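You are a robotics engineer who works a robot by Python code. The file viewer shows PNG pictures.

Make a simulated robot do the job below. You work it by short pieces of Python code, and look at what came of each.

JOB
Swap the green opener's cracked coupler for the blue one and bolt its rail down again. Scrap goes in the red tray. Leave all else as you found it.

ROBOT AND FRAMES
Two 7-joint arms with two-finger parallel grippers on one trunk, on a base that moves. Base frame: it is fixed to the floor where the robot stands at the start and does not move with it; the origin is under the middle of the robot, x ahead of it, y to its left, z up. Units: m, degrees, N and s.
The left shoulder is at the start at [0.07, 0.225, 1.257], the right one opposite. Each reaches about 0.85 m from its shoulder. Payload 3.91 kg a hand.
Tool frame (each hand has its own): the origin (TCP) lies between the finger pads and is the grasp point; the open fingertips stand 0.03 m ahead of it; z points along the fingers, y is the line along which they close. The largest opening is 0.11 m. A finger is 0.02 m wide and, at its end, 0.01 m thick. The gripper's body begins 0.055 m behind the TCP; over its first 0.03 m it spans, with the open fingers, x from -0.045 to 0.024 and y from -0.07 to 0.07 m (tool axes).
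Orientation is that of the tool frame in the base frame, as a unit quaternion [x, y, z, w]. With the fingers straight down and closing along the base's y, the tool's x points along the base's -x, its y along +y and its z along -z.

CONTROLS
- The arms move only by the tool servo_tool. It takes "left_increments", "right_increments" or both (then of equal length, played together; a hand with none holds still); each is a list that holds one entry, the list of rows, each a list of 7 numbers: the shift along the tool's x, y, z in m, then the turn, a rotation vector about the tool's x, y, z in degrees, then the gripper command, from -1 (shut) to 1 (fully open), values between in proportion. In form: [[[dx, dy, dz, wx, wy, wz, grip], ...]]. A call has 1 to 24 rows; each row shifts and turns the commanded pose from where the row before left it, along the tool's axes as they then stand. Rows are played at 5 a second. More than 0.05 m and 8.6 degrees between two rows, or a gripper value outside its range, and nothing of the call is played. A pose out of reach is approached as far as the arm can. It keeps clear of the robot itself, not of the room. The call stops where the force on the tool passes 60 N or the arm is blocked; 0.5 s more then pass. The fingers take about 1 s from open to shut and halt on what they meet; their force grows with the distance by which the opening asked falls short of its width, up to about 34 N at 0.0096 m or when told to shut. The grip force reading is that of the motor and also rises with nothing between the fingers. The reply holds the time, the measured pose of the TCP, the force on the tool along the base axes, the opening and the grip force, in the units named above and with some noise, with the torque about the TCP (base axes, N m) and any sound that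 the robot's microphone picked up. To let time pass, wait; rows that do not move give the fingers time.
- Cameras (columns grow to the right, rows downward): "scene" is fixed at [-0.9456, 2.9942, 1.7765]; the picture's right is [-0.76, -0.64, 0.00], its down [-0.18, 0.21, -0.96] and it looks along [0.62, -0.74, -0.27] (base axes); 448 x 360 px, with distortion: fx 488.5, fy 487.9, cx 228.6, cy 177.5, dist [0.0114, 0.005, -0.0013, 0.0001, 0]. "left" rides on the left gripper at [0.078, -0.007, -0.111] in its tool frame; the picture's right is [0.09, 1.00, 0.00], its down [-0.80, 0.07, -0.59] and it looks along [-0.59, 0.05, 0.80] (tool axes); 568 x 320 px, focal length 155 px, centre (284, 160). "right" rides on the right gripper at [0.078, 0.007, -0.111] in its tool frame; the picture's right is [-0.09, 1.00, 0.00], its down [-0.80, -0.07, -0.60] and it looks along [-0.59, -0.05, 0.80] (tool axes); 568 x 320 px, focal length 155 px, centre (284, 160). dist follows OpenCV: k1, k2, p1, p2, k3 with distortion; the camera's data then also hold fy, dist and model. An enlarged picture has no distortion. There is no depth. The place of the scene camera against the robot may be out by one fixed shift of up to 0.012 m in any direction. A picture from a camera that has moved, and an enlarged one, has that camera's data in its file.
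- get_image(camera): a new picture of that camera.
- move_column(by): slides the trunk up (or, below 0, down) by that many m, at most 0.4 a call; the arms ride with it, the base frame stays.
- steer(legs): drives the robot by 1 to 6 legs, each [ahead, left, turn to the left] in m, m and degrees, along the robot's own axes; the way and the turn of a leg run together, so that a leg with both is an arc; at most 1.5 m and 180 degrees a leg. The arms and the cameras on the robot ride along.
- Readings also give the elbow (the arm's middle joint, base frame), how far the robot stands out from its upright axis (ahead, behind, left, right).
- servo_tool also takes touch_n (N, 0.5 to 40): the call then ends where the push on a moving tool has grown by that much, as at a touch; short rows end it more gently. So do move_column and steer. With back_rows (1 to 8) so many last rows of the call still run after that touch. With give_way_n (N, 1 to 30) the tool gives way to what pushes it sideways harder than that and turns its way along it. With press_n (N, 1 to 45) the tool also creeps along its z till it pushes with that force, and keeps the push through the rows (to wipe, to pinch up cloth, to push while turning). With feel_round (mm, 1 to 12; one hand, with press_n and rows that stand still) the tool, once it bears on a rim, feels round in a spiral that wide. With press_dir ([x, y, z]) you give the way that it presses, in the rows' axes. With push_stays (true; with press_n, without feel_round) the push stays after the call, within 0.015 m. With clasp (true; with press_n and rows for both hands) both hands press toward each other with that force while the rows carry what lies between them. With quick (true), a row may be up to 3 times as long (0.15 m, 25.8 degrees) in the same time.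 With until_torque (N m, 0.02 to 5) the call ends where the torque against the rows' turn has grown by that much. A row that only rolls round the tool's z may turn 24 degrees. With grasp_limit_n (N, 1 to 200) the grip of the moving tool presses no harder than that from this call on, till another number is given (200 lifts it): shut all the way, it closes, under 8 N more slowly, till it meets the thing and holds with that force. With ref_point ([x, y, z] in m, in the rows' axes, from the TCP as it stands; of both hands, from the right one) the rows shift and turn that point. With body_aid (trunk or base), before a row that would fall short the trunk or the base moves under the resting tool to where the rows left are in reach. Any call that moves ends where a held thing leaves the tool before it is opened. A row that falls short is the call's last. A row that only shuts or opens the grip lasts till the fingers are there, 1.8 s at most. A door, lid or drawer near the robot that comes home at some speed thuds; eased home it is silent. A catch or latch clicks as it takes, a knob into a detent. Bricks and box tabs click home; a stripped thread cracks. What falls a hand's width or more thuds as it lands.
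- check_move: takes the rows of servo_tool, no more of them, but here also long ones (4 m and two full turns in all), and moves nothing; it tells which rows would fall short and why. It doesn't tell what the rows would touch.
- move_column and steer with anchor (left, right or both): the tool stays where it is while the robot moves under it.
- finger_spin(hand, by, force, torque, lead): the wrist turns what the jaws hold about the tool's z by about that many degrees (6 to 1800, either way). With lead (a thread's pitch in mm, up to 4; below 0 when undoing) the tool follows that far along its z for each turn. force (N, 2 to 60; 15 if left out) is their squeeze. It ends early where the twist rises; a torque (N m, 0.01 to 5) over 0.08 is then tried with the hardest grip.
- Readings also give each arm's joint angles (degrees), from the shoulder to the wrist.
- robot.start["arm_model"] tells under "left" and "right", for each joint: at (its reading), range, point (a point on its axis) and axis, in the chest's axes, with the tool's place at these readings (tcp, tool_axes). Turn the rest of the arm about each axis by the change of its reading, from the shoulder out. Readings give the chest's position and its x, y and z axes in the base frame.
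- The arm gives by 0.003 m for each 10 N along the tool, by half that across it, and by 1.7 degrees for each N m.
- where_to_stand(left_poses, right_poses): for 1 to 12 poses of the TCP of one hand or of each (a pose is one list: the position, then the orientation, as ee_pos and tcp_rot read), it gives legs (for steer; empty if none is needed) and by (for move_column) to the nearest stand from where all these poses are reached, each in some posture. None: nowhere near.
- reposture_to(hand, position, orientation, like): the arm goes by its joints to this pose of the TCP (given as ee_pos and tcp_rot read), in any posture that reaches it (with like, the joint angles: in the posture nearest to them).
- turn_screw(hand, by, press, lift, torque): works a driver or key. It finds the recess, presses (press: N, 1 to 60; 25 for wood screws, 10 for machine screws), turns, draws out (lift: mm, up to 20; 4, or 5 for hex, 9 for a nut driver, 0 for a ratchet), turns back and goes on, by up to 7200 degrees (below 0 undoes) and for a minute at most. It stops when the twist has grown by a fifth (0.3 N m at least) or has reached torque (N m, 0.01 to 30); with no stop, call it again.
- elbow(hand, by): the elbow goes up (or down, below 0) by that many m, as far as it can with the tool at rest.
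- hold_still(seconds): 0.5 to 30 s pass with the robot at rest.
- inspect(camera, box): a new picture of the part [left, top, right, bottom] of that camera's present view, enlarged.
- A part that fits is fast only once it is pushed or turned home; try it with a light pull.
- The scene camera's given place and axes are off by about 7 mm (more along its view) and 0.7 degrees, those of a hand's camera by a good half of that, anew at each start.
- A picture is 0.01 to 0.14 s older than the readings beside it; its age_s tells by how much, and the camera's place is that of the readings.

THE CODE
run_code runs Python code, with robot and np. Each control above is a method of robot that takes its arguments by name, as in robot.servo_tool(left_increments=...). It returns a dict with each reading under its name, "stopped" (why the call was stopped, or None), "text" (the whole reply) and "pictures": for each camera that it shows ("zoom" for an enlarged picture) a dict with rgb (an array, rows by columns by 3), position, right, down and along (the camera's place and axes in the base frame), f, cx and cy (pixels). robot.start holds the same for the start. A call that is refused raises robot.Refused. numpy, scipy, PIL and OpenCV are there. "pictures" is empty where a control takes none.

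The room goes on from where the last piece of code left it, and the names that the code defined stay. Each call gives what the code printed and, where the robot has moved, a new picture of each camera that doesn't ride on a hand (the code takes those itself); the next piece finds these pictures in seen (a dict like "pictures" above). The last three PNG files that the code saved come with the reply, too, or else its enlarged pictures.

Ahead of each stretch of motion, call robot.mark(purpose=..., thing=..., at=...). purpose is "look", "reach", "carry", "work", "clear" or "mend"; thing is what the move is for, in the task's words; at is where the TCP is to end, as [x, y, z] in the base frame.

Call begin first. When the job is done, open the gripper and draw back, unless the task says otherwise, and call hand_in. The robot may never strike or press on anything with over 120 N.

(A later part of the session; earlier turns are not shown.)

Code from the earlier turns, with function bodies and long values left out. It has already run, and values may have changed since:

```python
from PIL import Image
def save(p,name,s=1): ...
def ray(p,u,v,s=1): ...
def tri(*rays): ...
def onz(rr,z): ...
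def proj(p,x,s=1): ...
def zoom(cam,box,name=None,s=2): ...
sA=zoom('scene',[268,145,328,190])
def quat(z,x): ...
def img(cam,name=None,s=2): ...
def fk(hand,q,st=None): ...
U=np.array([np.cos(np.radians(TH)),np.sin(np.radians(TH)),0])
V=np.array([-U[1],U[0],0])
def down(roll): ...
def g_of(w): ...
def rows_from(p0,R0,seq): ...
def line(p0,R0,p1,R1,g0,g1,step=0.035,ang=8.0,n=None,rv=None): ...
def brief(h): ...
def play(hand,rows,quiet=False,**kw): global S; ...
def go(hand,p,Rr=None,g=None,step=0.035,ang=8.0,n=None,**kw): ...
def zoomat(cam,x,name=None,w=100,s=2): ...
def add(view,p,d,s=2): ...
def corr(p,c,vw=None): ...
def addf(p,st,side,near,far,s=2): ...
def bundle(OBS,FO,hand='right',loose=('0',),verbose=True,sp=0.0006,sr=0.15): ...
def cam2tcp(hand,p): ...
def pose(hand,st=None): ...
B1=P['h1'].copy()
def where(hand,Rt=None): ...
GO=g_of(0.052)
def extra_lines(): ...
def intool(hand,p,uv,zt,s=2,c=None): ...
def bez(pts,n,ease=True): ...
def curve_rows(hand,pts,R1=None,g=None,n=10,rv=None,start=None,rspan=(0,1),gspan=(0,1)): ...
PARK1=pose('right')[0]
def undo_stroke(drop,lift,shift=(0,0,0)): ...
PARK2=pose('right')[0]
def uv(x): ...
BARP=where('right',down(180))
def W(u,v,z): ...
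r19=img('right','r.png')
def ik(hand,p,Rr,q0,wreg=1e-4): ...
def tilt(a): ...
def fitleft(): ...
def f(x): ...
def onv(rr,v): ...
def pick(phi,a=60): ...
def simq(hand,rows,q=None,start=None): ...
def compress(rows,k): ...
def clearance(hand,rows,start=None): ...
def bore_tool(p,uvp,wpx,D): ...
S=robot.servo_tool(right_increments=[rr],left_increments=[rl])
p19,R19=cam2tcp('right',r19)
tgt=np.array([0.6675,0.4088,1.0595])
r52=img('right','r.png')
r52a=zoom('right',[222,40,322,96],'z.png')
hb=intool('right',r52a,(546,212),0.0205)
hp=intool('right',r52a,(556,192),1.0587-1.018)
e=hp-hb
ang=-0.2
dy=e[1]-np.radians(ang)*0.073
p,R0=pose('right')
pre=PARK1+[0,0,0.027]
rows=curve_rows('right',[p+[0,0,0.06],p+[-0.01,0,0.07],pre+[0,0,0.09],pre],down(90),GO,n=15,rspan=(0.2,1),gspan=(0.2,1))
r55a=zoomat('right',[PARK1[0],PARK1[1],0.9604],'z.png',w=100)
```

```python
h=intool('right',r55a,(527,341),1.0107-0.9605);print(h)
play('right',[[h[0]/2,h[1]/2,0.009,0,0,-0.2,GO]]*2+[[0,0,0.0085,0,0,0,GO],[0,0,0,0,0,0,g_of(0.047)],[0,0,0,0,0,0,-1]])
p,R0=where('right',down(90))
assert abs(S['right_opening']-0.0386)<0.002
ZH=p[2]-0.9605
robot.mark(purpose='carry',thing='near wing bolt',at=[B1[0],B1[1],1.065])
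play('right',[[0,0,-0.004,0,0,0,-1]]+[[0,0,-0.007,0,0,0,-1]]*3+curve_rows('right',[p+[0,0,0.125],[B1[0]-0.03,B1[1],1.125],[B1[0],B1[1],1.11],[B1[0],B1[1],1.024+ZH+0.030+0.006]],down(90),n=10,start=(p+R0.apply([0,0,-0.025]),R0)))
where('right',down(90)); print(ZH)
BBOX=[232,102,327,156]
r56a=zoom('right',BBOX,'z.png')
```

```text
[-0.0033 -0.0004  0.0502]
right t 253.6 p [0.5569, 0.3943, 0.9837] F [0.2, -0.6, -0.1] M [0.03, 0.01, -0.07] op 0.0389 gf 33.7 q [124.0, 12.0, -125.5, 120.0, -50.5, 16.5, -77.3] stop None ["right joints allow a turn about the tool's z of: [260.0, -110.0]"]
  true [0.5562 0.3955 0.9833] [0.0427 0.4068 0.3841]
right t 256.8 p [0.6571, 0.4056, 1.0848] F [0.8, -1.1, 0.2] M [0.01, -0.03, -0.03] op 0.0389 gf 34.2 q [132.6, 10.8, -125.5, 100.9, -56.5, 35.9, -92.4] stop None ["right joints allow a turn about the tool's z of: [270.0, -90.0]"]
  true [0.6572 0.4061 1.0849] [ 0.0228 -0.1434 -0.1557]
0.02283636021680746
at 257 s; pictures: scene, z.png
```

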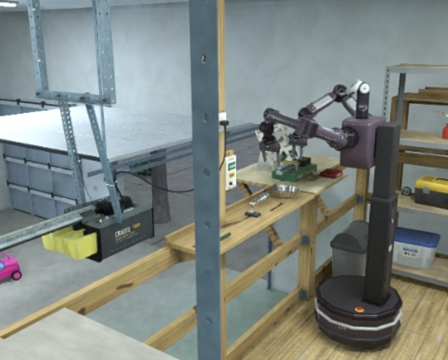

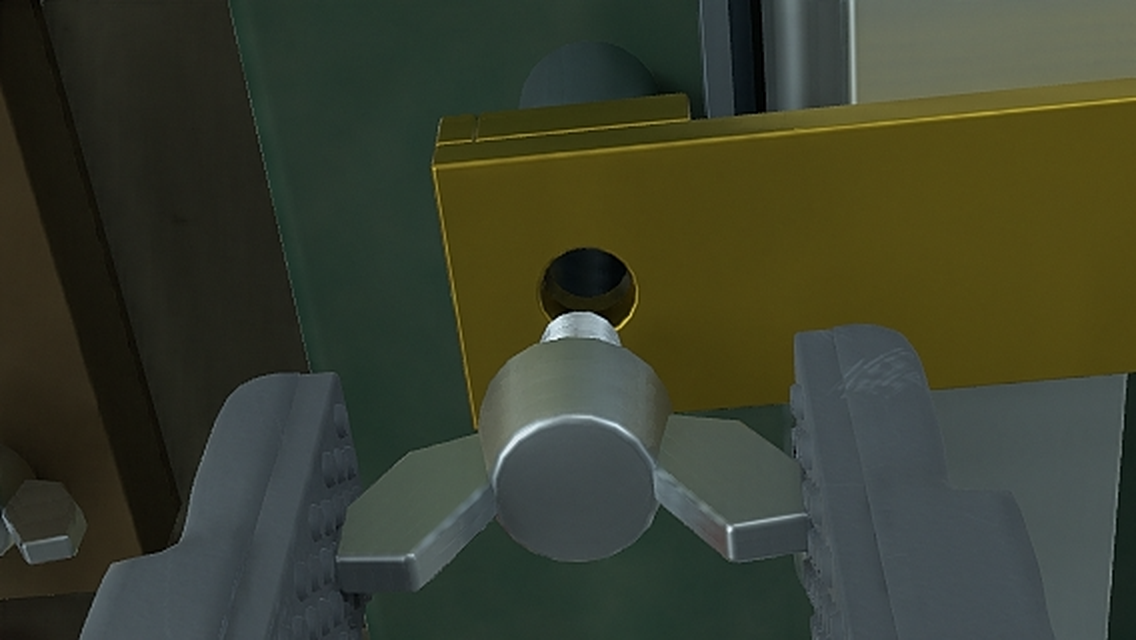

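```python
h=intool('right',r56a,(588,293),1.0849-1.0243);b=intool('right',r56a,(576,489),ZH);print(h,b)
dx,dy=(h-b)[:2]
play('right',[[dx,dy,0.003,0,0,0,-1]]+[[0,0,0.0025,0,0,0,-1]]*5+[[0,0,0.0015,0,0,0,-1]]*8,touch_n=4)
where('right',down(90))
r57a=zoom('right',BBOX,'z.png')
```

```text
[0.0008 0.0008 0.0606] [0.0002 0.0001 0.0228]
right t 259.6 p [0.6579, 0.4083, 1.0635] F [-2.6, 1.3, 2.6] M [-0.02, 0.11, 0.0] op 0.0389 gf 33.9 q [130.0, 10.2, -126.3, 100.4, -55.4, 33.7, -92.1] stop stopped in row 11 (right hand): the force on the tool changed by as much as was asked; the commanded pose now lies on the row's line, as far along as the tool got ["right joints allow a turn about the tool's z of: [270.0, -90.0]", "stopped in row 11 (right hand): the force on the tool changed by as much as was asked; the commanded pose now lies on the row's line, as far along as the tool got"]
  true [0.6586 0.4075 1.0646] [-0.0029  0.0415 -0.1729]
at 260 s; pictures: scene, z.png
```

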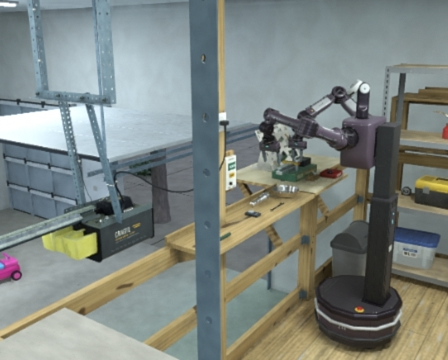

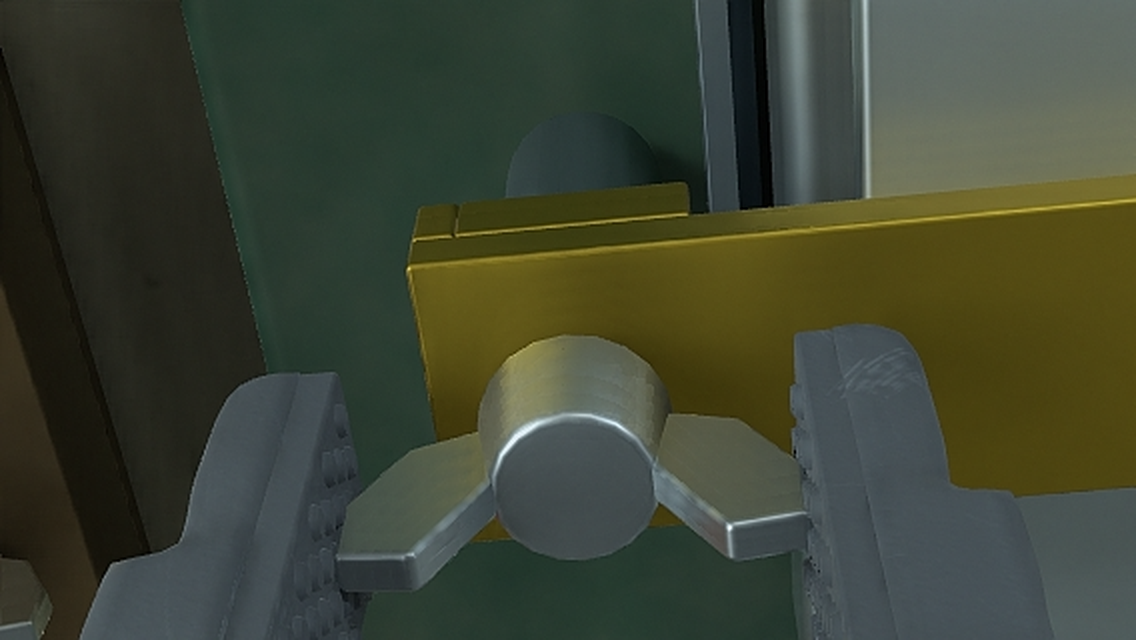

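```python
robot.mark(purpose='work',thing='near wing bolt',at=[B1[0],B1[1],1.059])
def report():
    print('t',S['time'],'F',S['right_ft_force'],'M',S['right_moment'],'op',S['right_opening'],'p',pose('right')[0],'roll',round(roll_now(),1),S['stopped'],extra_lines())
def roll_now():
    x=pose('right')[1].apply([1,0,0]); return float(np.degrees(np.arctan2(x@V,-x@U))%360)
def turn_in(push=0.000625,n=8,shift=(0,0,0),tq=0.45):
    d=pose('right')[1].inv().apply(shift)
    play('right',[[d[0],d[1],push/n,0,0,180/n,-1]]+[[0,0,push/n,0,0,180/n,-1]]*(n-1),quiet=True,until_torque=tq); report()
def regrip(shift=(0,0,0),back=180):
    d=pose('right')[1].inv().apply(shift)
    play('right',[[0,0,0,0,0,0,GO],[d[0],d[1],d[2],0,0,-back/8,GO]]+[[0,0,0,0,0,-back/8,GO]]*7+[[0,0,0,0,0,0,-1]],quiet=True)
    if abs(S['right_opening']-0.0386)>0.002 or S['stopped'] or extra_lines(): brief('right'); raise Exception('grip')
turn_in(0.0016,shift=(-0.0004,0.0003,0))
r58a=zoom('right',BBOX,'z.png')
assert not S['stopped']
regrip(shift=(0,0,0.001)); report(); r59a=zoom('right',BBOX,'z2.png')
turn_in(0.001)
r60a=zoom('right',BBOX,'z3.png')
```

```text
t 261.9 F [0.5, 4.9, 3.5] M [-0.03, 0.04, 0.02] op 0.0389 p [0.6586 0.4093 1.0647] roll 270.4 None []
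t 266.4 F [1.0, -0.3, 0.4] M [0.09, -0.03, 0.0] op 0.0389 p [0.6582 0.4088 1.0631] roll 90.0 None []
t 268.3 F [-0.5, 5.5, -0.5] M [0.01, 0.01, 0.03] op 0.0389 p [0.6591 0.4089 1.063 ] roll 270.3 None []
at 268 s; pictures: scene, z.png, z2.png, z3.png
```

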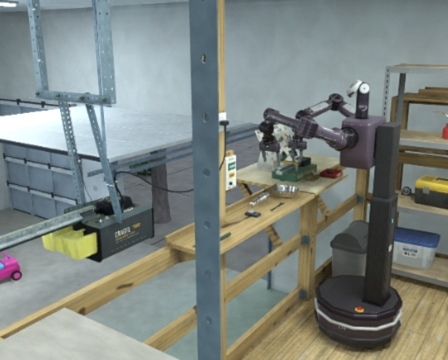

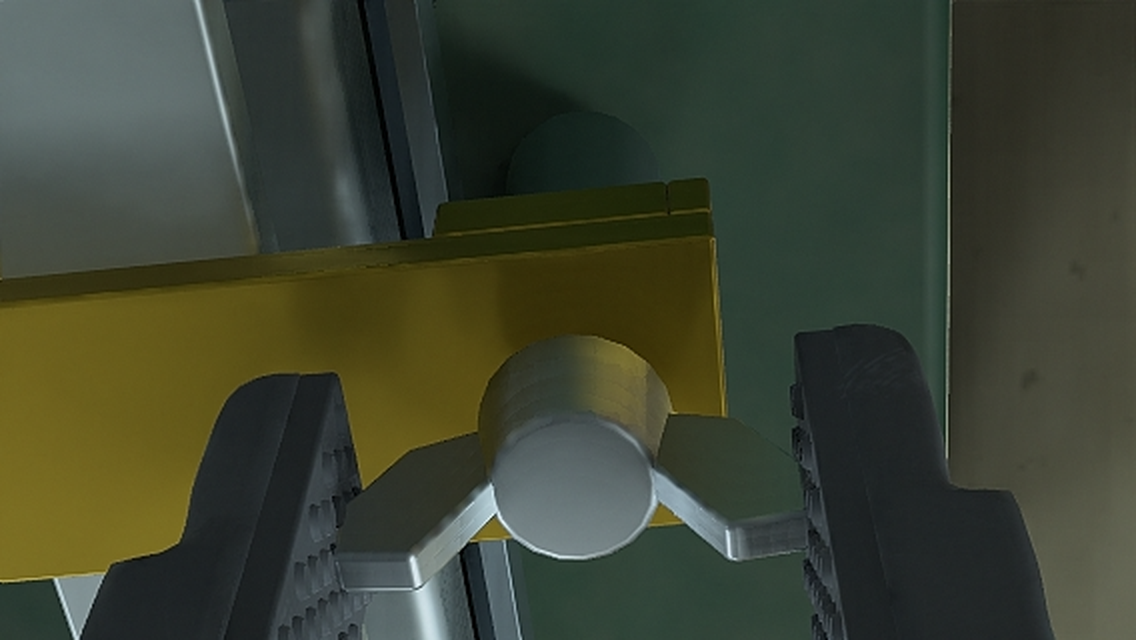

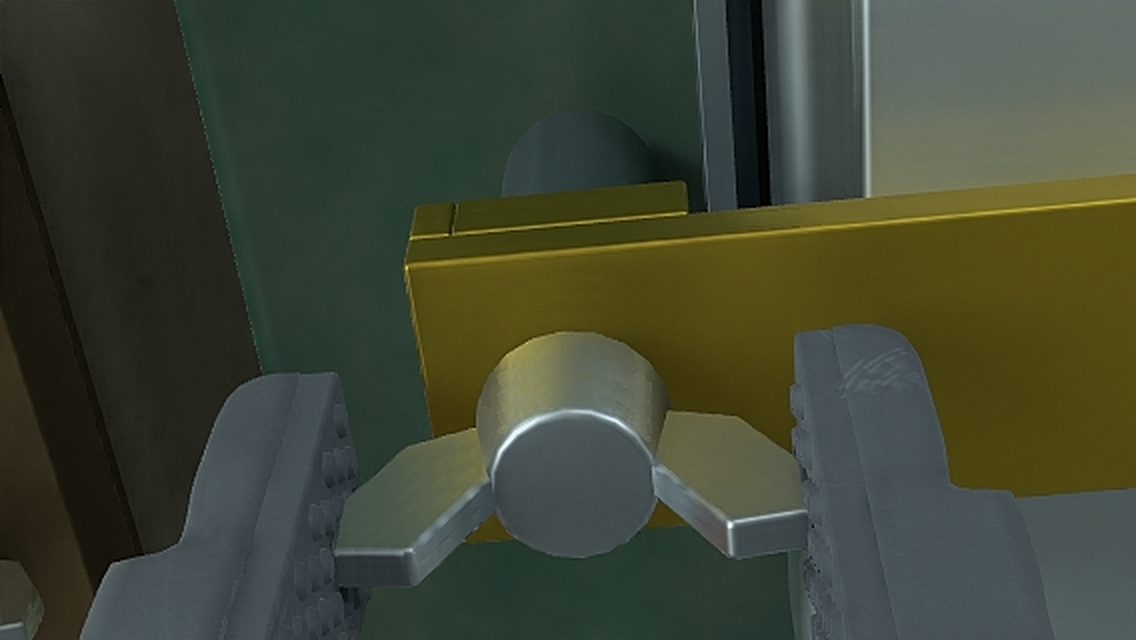

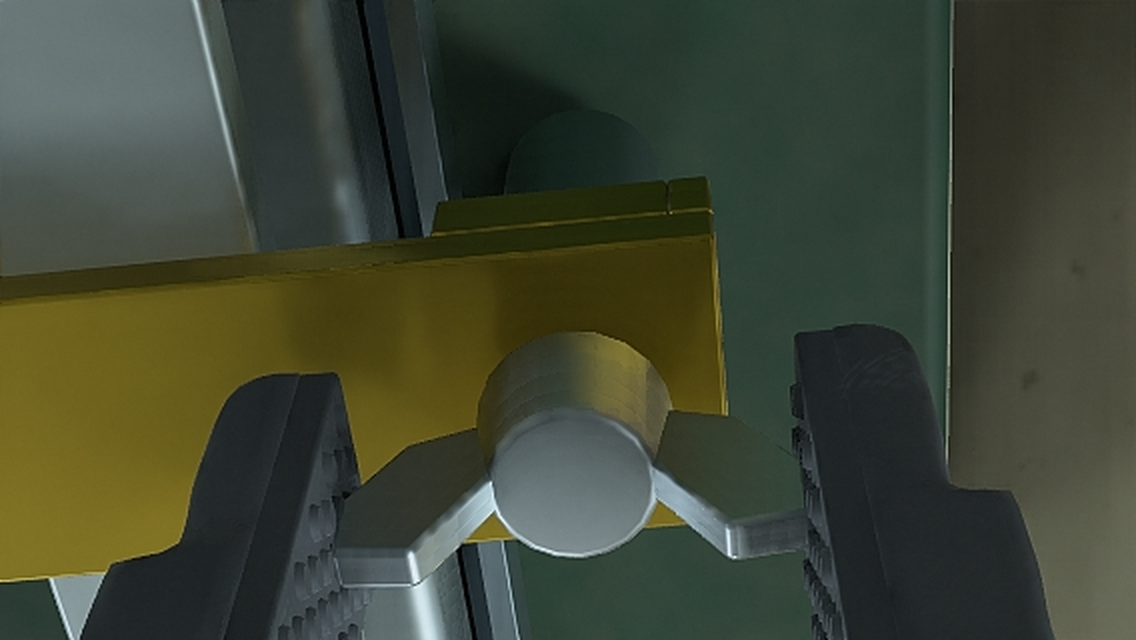

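```python
n1=2
for i in range(5):
    f=np.array(S['right_ft_force'])
    regrip(shift=(0,0.0003 if i==0 else 0,0)); turn_in(0.0007); n1+=1
    if S['stopped']: break
r61a=zoom('right',BBOX,'z.png')
s61=zoom('scene',[278,150,318,182],'z2.png',2.5)
```

```text
t 274.5 F [0.9, 3.7, -0.7] M [0.04, -0.06, 0.02] op 0.0389 p [0.6585 0.4081 1.0627] roll 270.3 None []
t 280.1 F [-0.5, 6.5, 0.3] M [0.03, -0.01, 0.05] op 0.0389 p [0.6565 0.4092 1.0604] roll 270.3 None []
t 286.6 F [0.3, 3.0, 2.5] M [0.05, -0.05, 0.02] op 0.0389 p [0.6578 0.4094 1.0611] roll 270.4 None []
t 292.1 F [-1.2, 1.7, -0.7] M [0.03, -0.03, -0.01] op 0.0389 p [0.6588 0.408  1.0598] roll 270.5 None []
t 297.8 F [0.9, 0.6, 1.2] M [0.05, -0.08, 0.05] op 0.0389 p [0.6575 0.4072 1.0592] roll 270.1 None []
at 298 s; pictures: scene, z.png, z2.png
```

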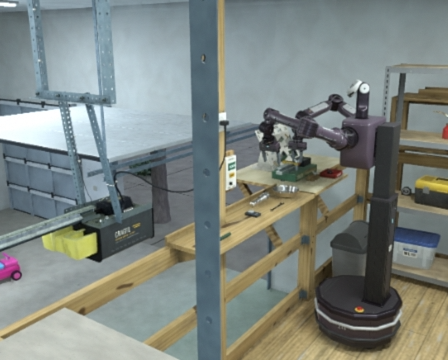

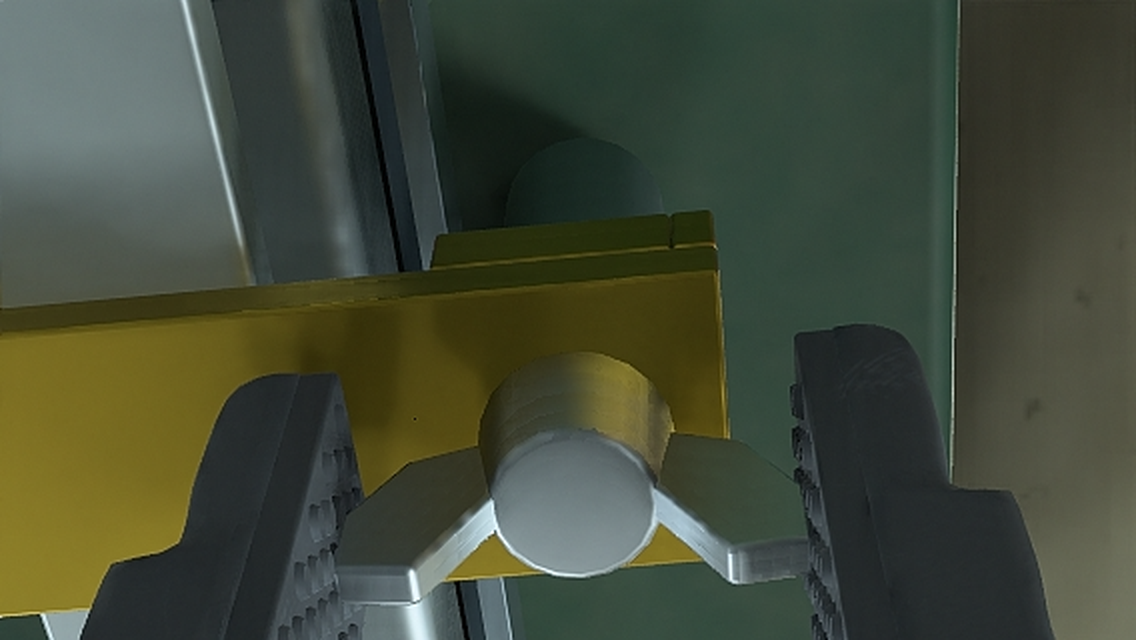

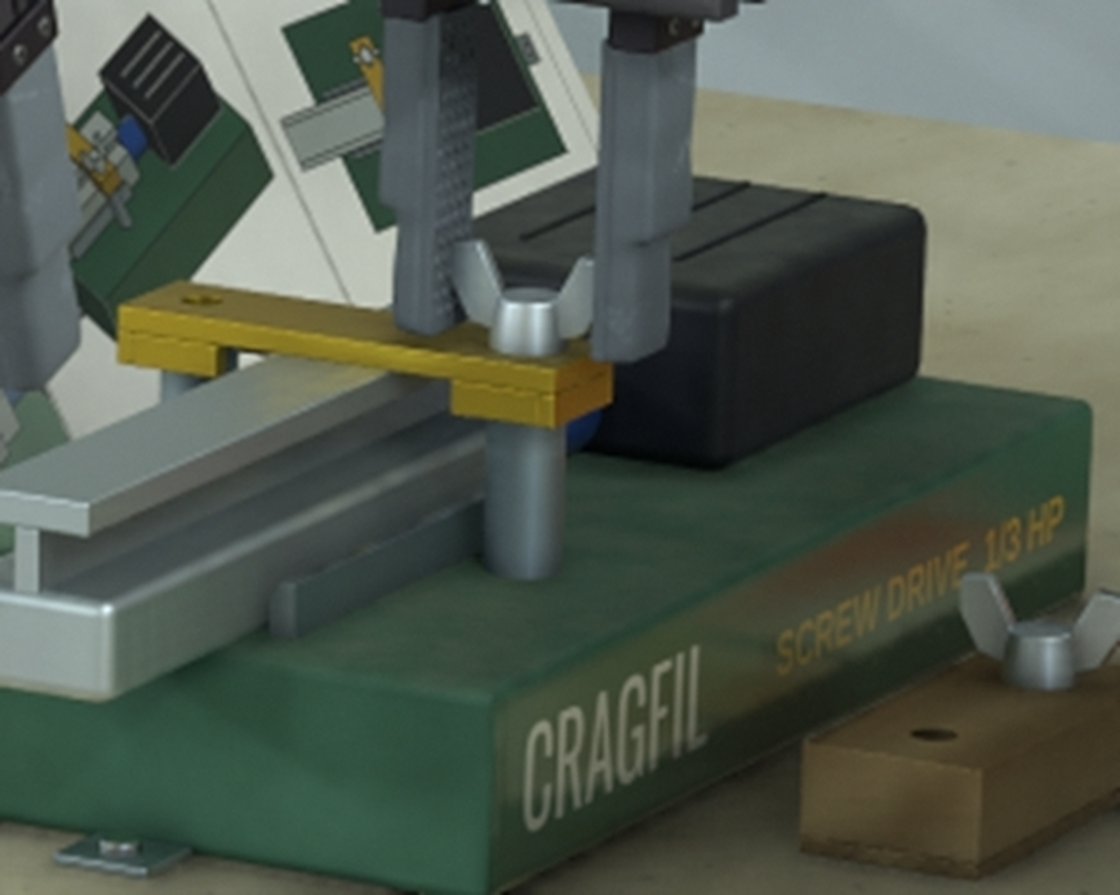

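```python
for i in range(3):
    regrip(); turn_in(0.0005,n=15); n1+=1
    if S['stopped']: break
print(n1)
r62a=zoom('right',BBOX,'z.png')
s62=zoom('scene',[278,150,318,182],'z2.png',2.5)
```

```text
t 304.8 F [2.7, 1.2, 0.3] M [-0.03, 0.22, 0.02] op 0.0389 p [0.6589 0.4084 1.0573] roll 270.3 None []
t 312.2 F [0.4, 4.2, -0.7] M [0.0, -0.01, 0.05] op 0.0389 p [0.6573 0.4065 1.0585] roll 270.4 None []
t 321.3 F [1.7, -2.1, 0.0] M [-0.01, -0.01, -0.3] op 0.0359 p [0.6582 0.4071 1.0575] roll 270.7 None []
10
at 321 s; pictures: scene, z.png, z2.png
```

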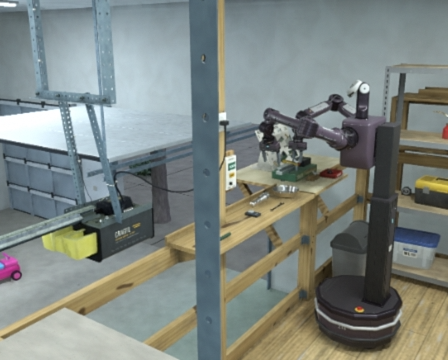

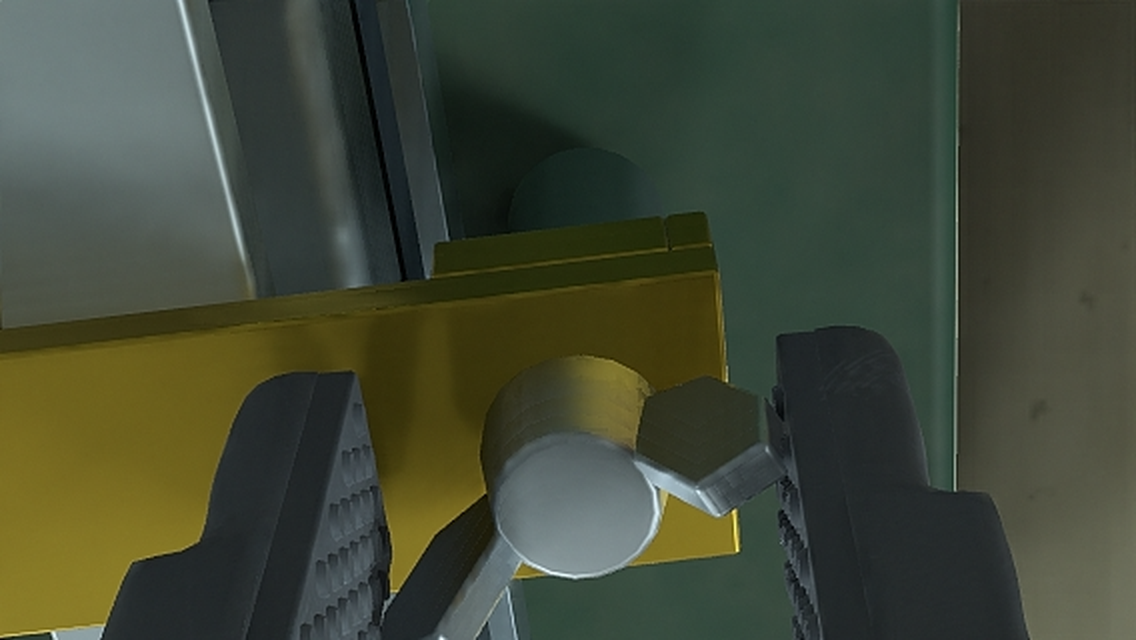

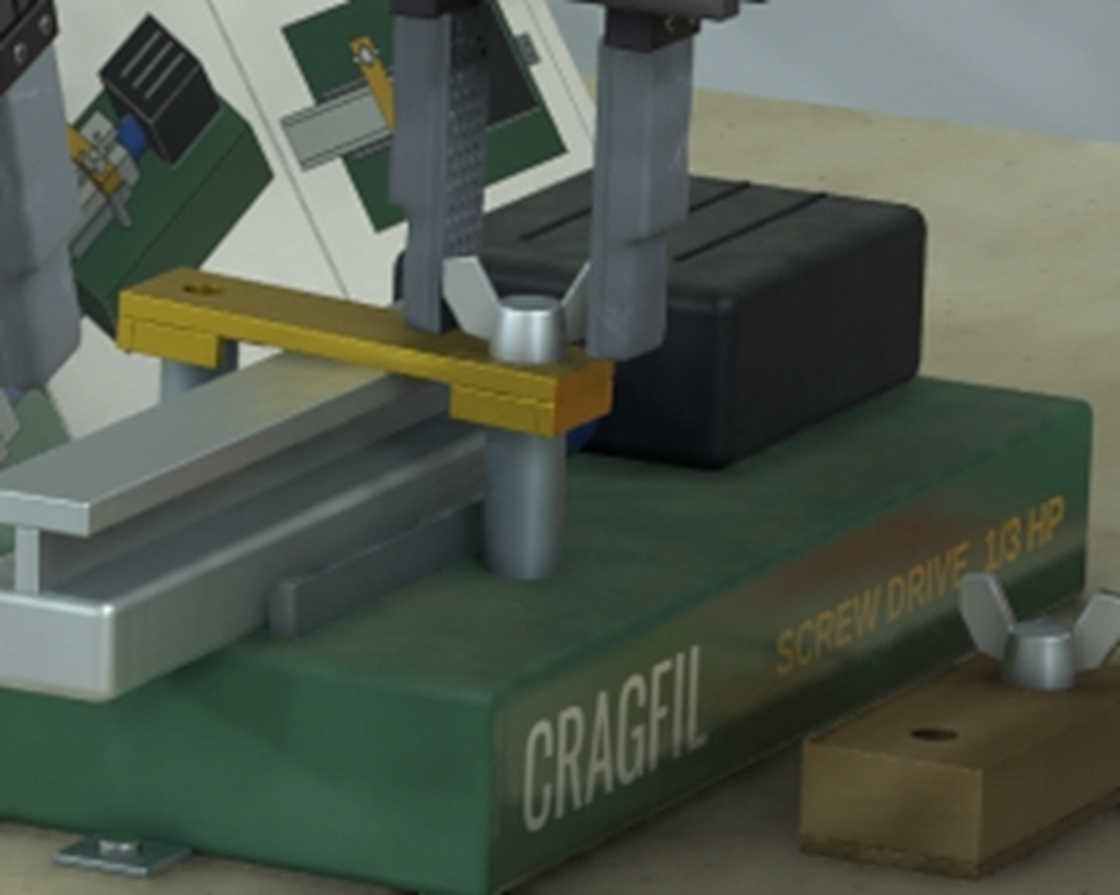

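```python
sN=zoom('scene',[268,145,328,190])
def crop(p,b,s=8):
    im=Image.fromarray(np.asarray(p['rgb']).astype(np.uint8)).crop(b); return im.resize((im.width*s,im.height*s),Image.BICUBIC)
b=(95,95,250,175)
A=crop(sA,b,7);B=crop(sN,b,7)
im=Image.new('RGB',(A.width,A.height*2));im.paste(A,(0,0));im.paste(B,(0,A.height));im.save('cmp.png')
print(A.height,sA['cy'],sN['cy'])
b=(50,165,130,245)
A=crop(sA,b,7);B=crop(sN,b,7)
im=Image.new('RGB',(A.width*2,A.height));im.paste(A,(0,0));im.paste(B,(A.width,0));im.save('cmp2.png')
```

```text
560 253.7 253.7
at 321 s; pictures: cmp.png, cmp2.png
```

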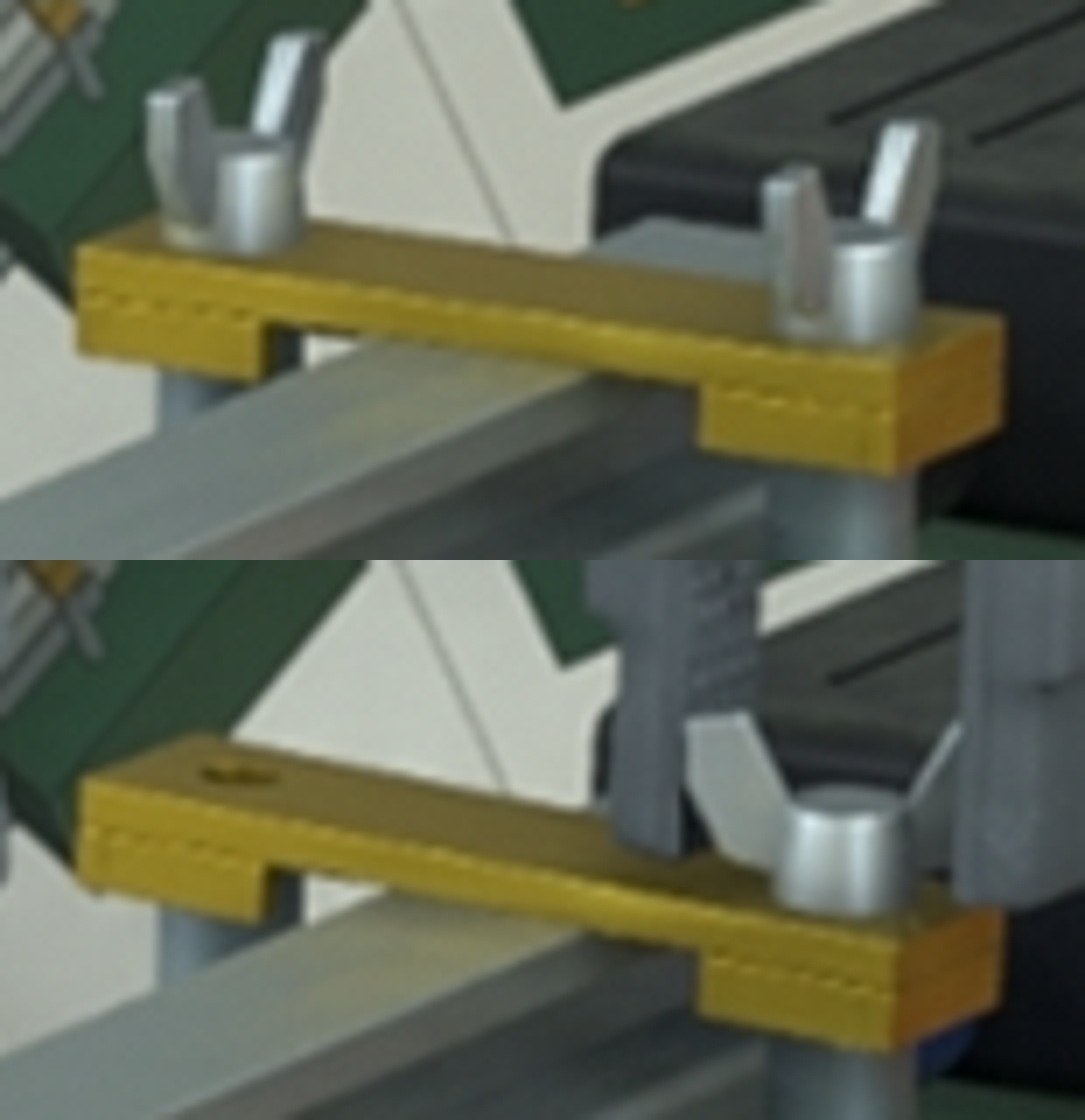

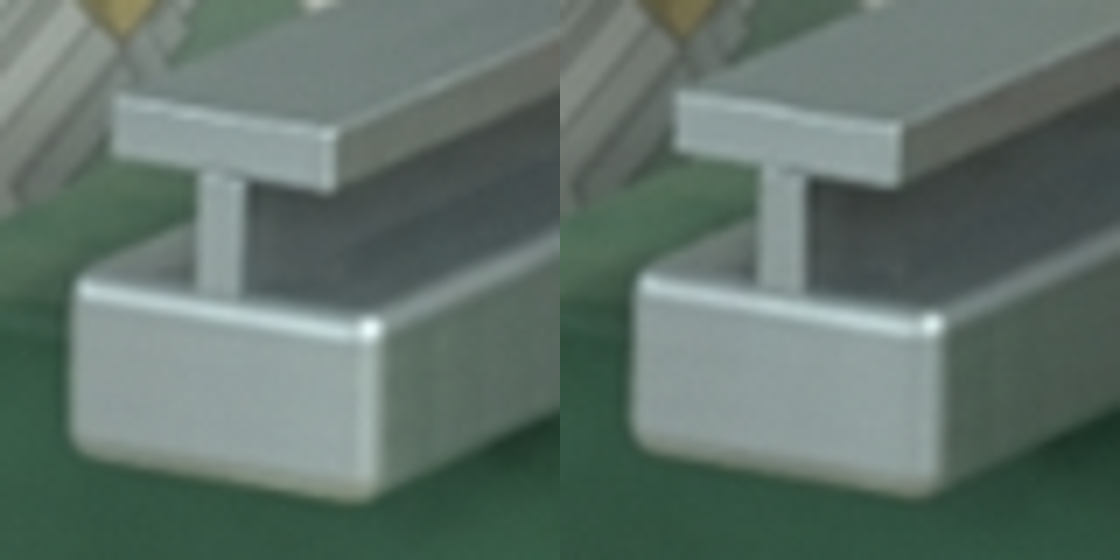

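```python
zt=1.0575-1.035
hb=intool('right',r62a,(577,505),zt); w=intool('right',r62a,(746,481),zt-0.0106); print(hb,w,np.linalg.norm((w-hb)[:2]))
a=np.degrees(np.arctan2(-(w-hb)[0],(w-hb)[1])); print('wing roll',roll_now()+a)
r62b=zoom('right',[232,118,327,172],'z.png')
brief('right')
```

```text
[-0.0013  0.0001  0.0225] [0.0061 0.0145 0.0119] 0.01621922206744202
wing roll 243.58138942805516
right t 321.3 p [0.6583, 0.4064, 1.0588] F [1.7, -2.1, 0.0] M [-0.01, -0.01, -0.3] op 0.0359 gf 33.4 q [118.0, 15.6, -112.2, 98.0, -72.1, 24.2, 81.5] stop None ["right joints allow a turn about the tool's z of: [90.0, -270.0]"]
at 321 s; pictures: z.png
```

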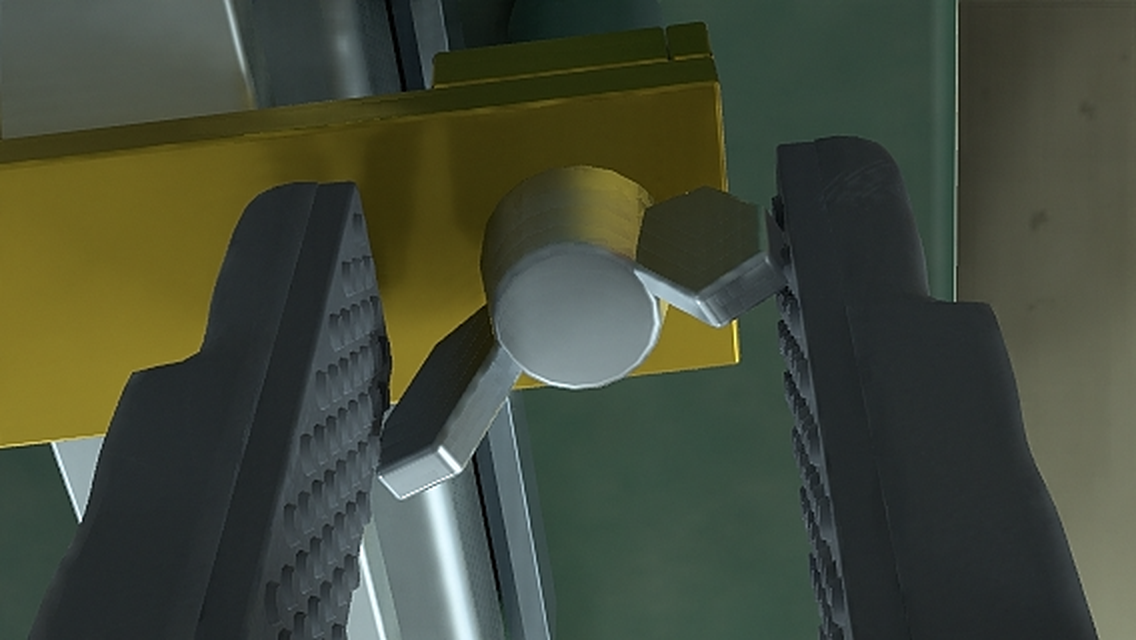

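```python
robot.mark(purpose='mend',thing='near wing bolt',at=[B1[0],B1[1],1.058])
d=pose('right')[1].inv().apply([0,0.001,0])
play('right',[[0,0,0,0,0,0,GO],[d[0],d[1],0,0,0,20.5,GO],[0,0,0,0,0,20.5,g_of(0.048)],[0,0,0,0,0,20.5,g_of(0.04)],[0,0,0,0,0,0,g_of(0.03)],[0,0,0,0,0,0,-1]],quiet=True); report()
BB2=[232,112,327,166]
r63a=zoom('right',BB2,'z.png')
assert 0.012<S['right_opening']<0.018
play('right',[[0,0,0,0,0,-10,-1]]*3+[[0,0,-0.00007,0,0,-20,-1]]*12,quiet=True,until_torque=1.5); report()
r64a=zoom('right',BB2,'z2.png')
def cmp():
    sN=zoom('scene',[268,145,328,190]); b=(95,95,250,175)
    A=crop(sA,b,7);B=crop(sN,b,7)
    im=Image.new('RGB',(A.width,A.height*2));im.paste(A,(0,0));im.paste(B,(0,A.height));im.save('cmp.png')
cmp()
```

```text
t 324.1 F [0.7, -1.8, 2.5] M [0.0, -0.02, -0.02] op 0.0149 p [0.6575 0.4084 1.0607] roll 331.8 None []
t 327.6 F [1.7, -2.6, 4.9] M [0.01, -0.02, -0.03] op 0.0148 p [0.6568 0.4096 1.062 ] roll 61.4 None []
at 328 s; pictures: scene, z.png, z2.png, cmp.png
```

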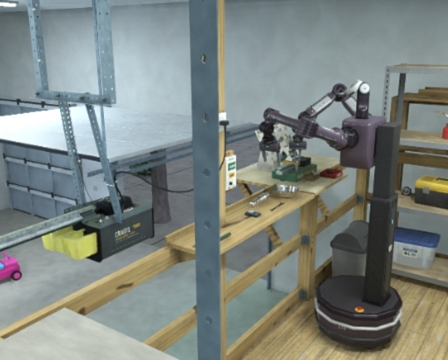

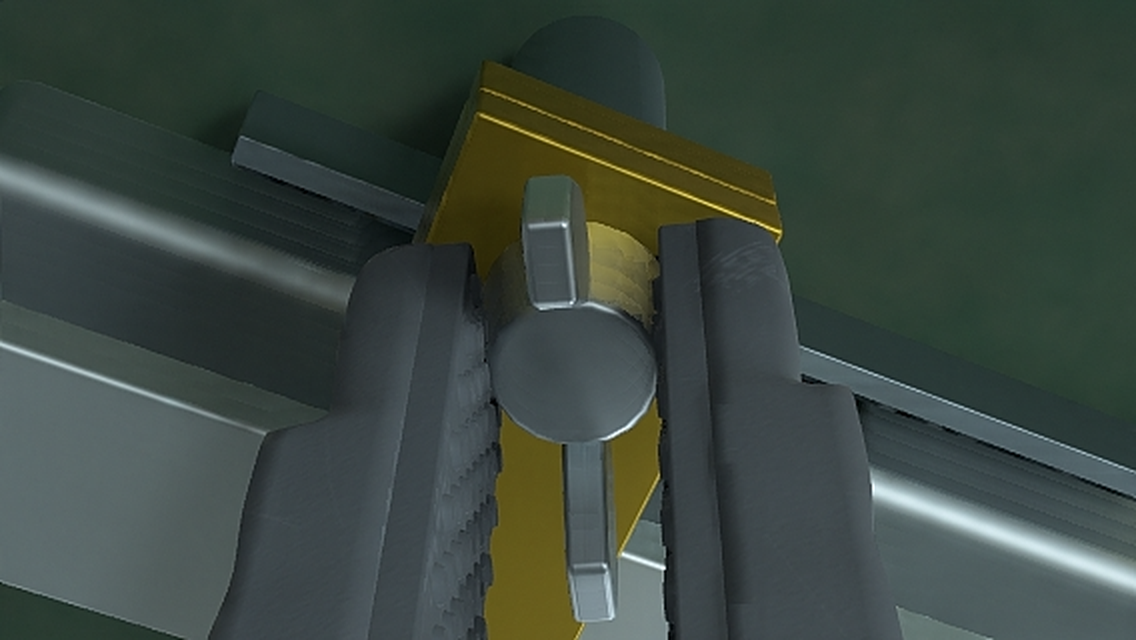

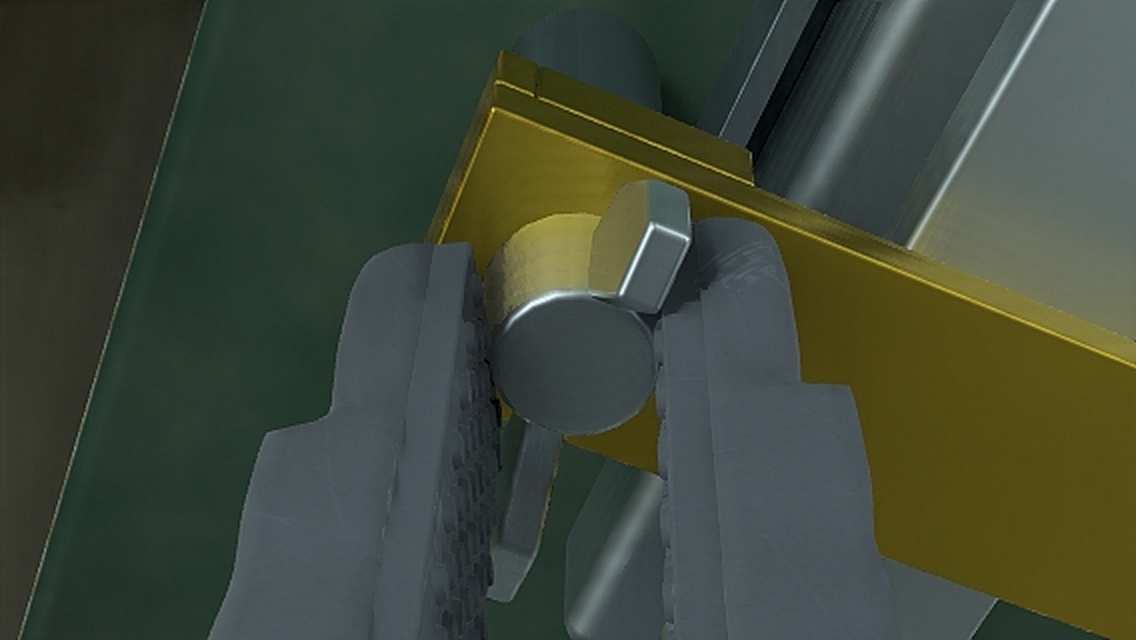

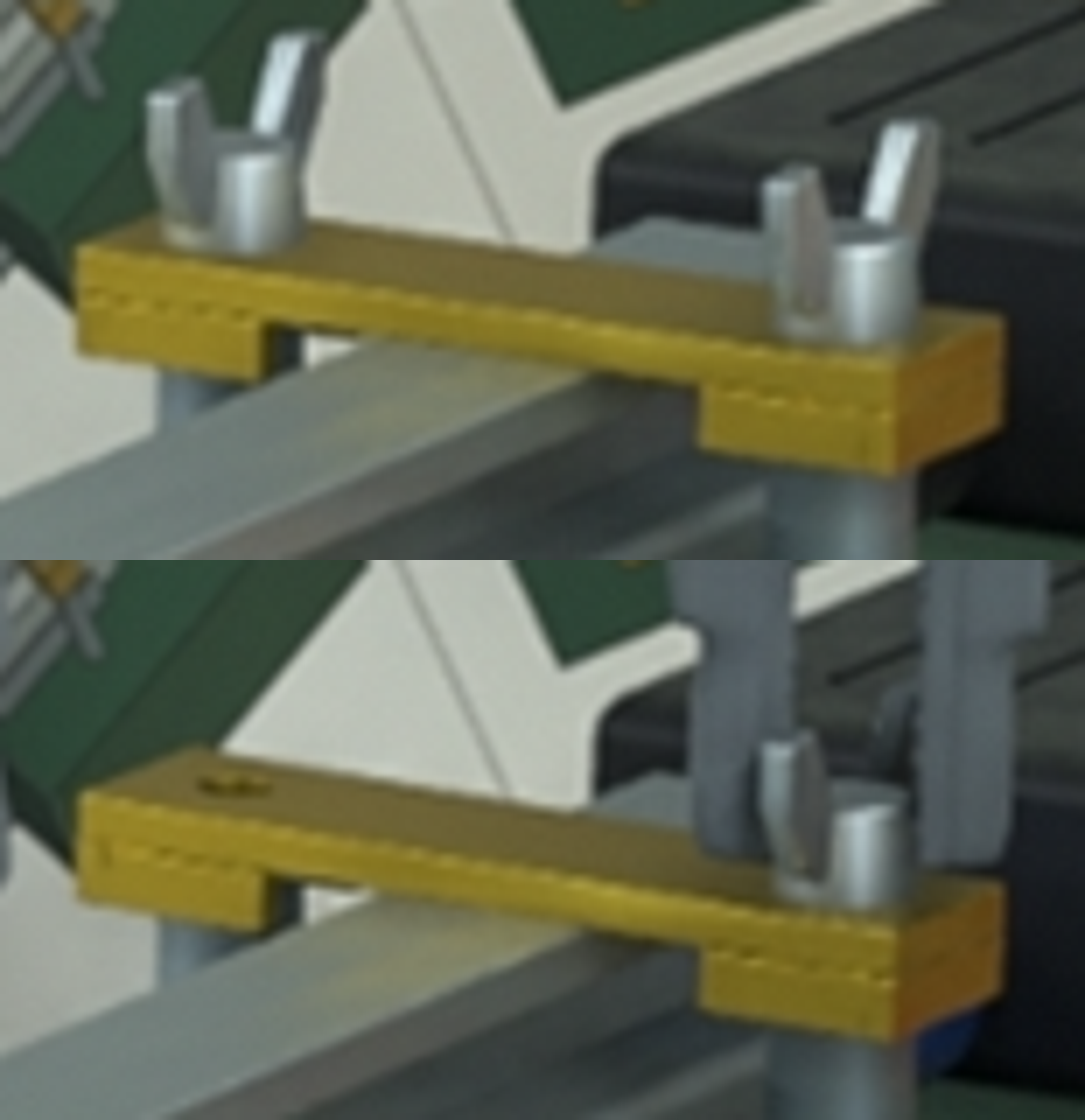

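```python
play('right',[[0,0,0,0,0,0,GO]]+[[0,0,0,0,0,208.6/9,GO]]*9+[[0,0,0,0,0,0,g_of(0.04)],[0,0,0,0,0,0,-1]],quiet=True); report()
r65a=zoom('right',BB2,'z.png')
assert 0.012<S['right_opening']<0.018
play('right',[[0,0,-0.00008,0,0,-22.5,-1]]*8,quiet=True,until_torque=1.5); report()
r66a=zoom('right',BB2,'z2.png'); cmp()
```

```text
t 332.1 F [2.1, -0.2, 0.3] M [-0.03, -0.04, 0.01] op 0.0149 p [0.6587 0.4093 1.0586] roll 270.4 None []
t 334.1 F [2.4, -4.7, -0.1] M [-0.05, -0.12, -0.05] op 0.0148 p [0.6582 0.4086 1.0607] roll 90.2 None []
at 334 s; pictures: scene, z.png, z2.png, cmp.png
```

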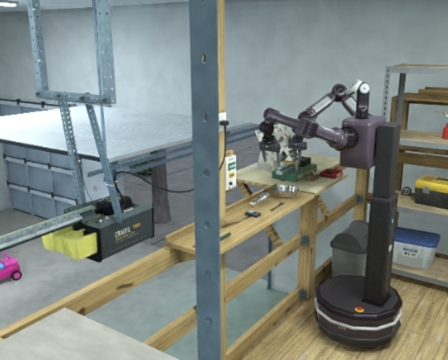

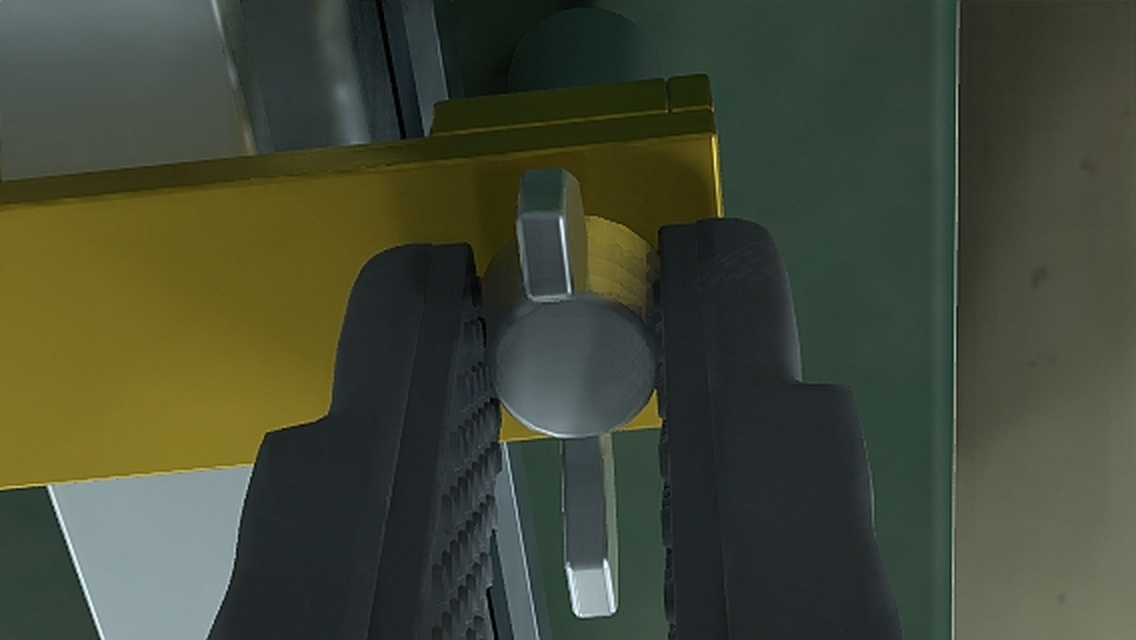

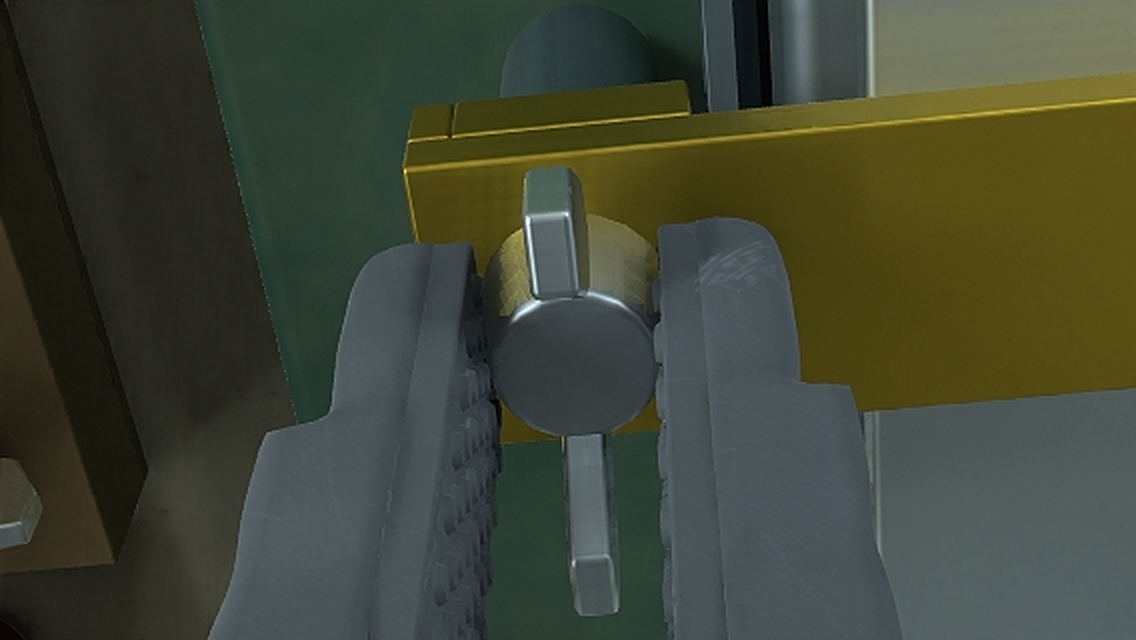

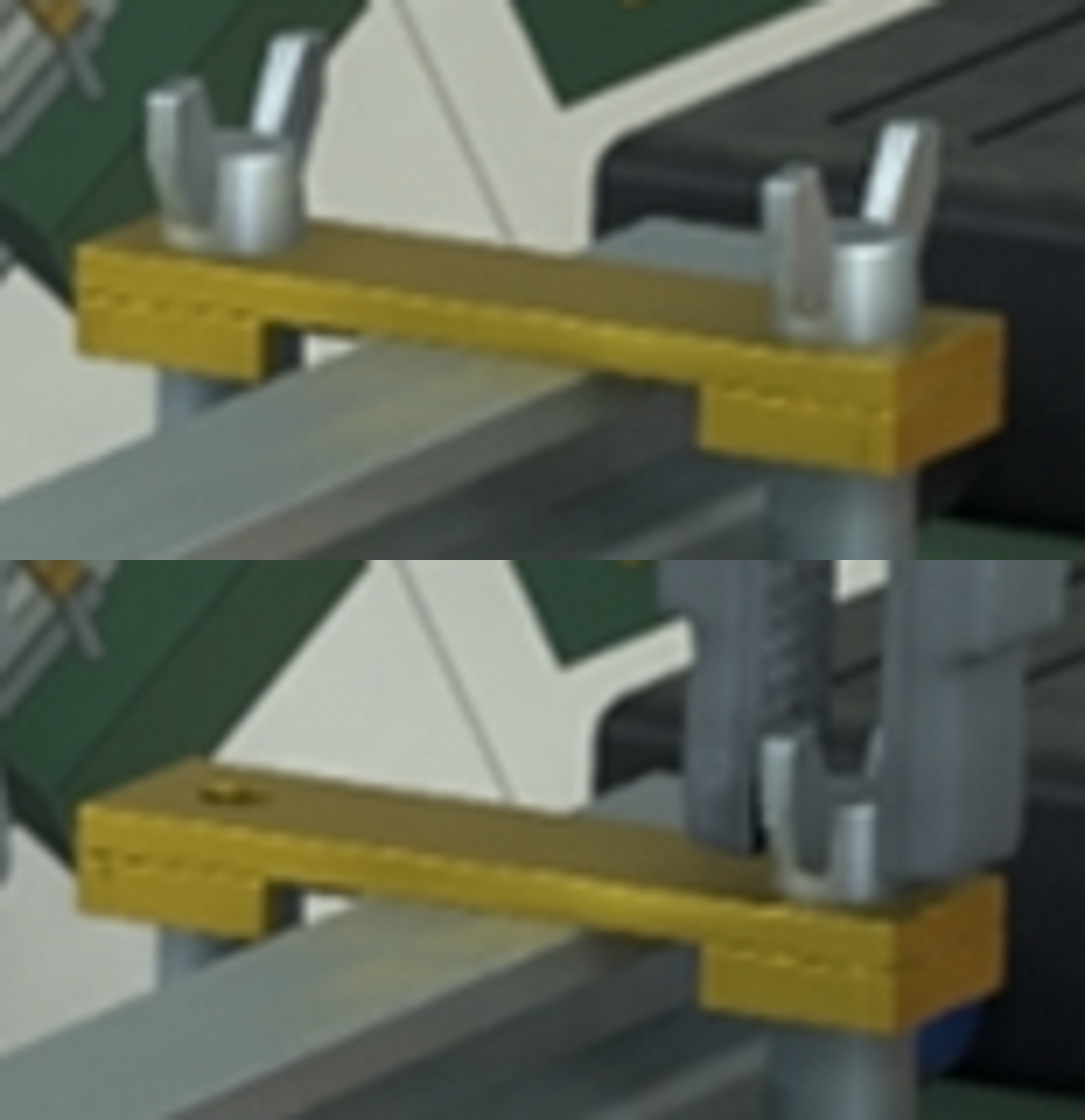

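```python
robot.mark(purpose='clear',thing='near wing bolt',at=[B1[0],B1[1],1.09])
play('right',[[0,0,0,0,0,0,g_of(0.032)]],quiet=True)
robot.mark(purpose='reach',thing='far wing bolt',at=[PARK2[0],PARK2[1],0.984])
p,R0=pose('right'); pre=np.array([PARK2[0],PARK2[1],1.011])
rows=curve_rows('right',[p+[0,0,0.06],p+[-0.03,-0.02,0.065],pre+[0,0,0.09],pre],down(90),GO,n=11)
play('right',rows); p67=where('right',down(90))[0]
r67a=zoomat('right',[PARK2[0],PARK2[1],0.9604],'z.png',w=100)
```

```text
right t 339.0 p [0.5616, 0.3403, 1.013] F [-0.3, 0.1, 0.0] M [0.0, 0.02, 0.02] op 0.0529 gf 0.0 q [132.2, 22.1, -130.1, 126.9, -49.7, 19.2, -82.1] stop None ["right joints allow a turn about the tool's z of: [260.0, -90.0]"]
  true [0.562  0.3414 1.0129] [ 0.7671  0.6006 -0.2319]
at 339 s; pictures: scene, z.png
```

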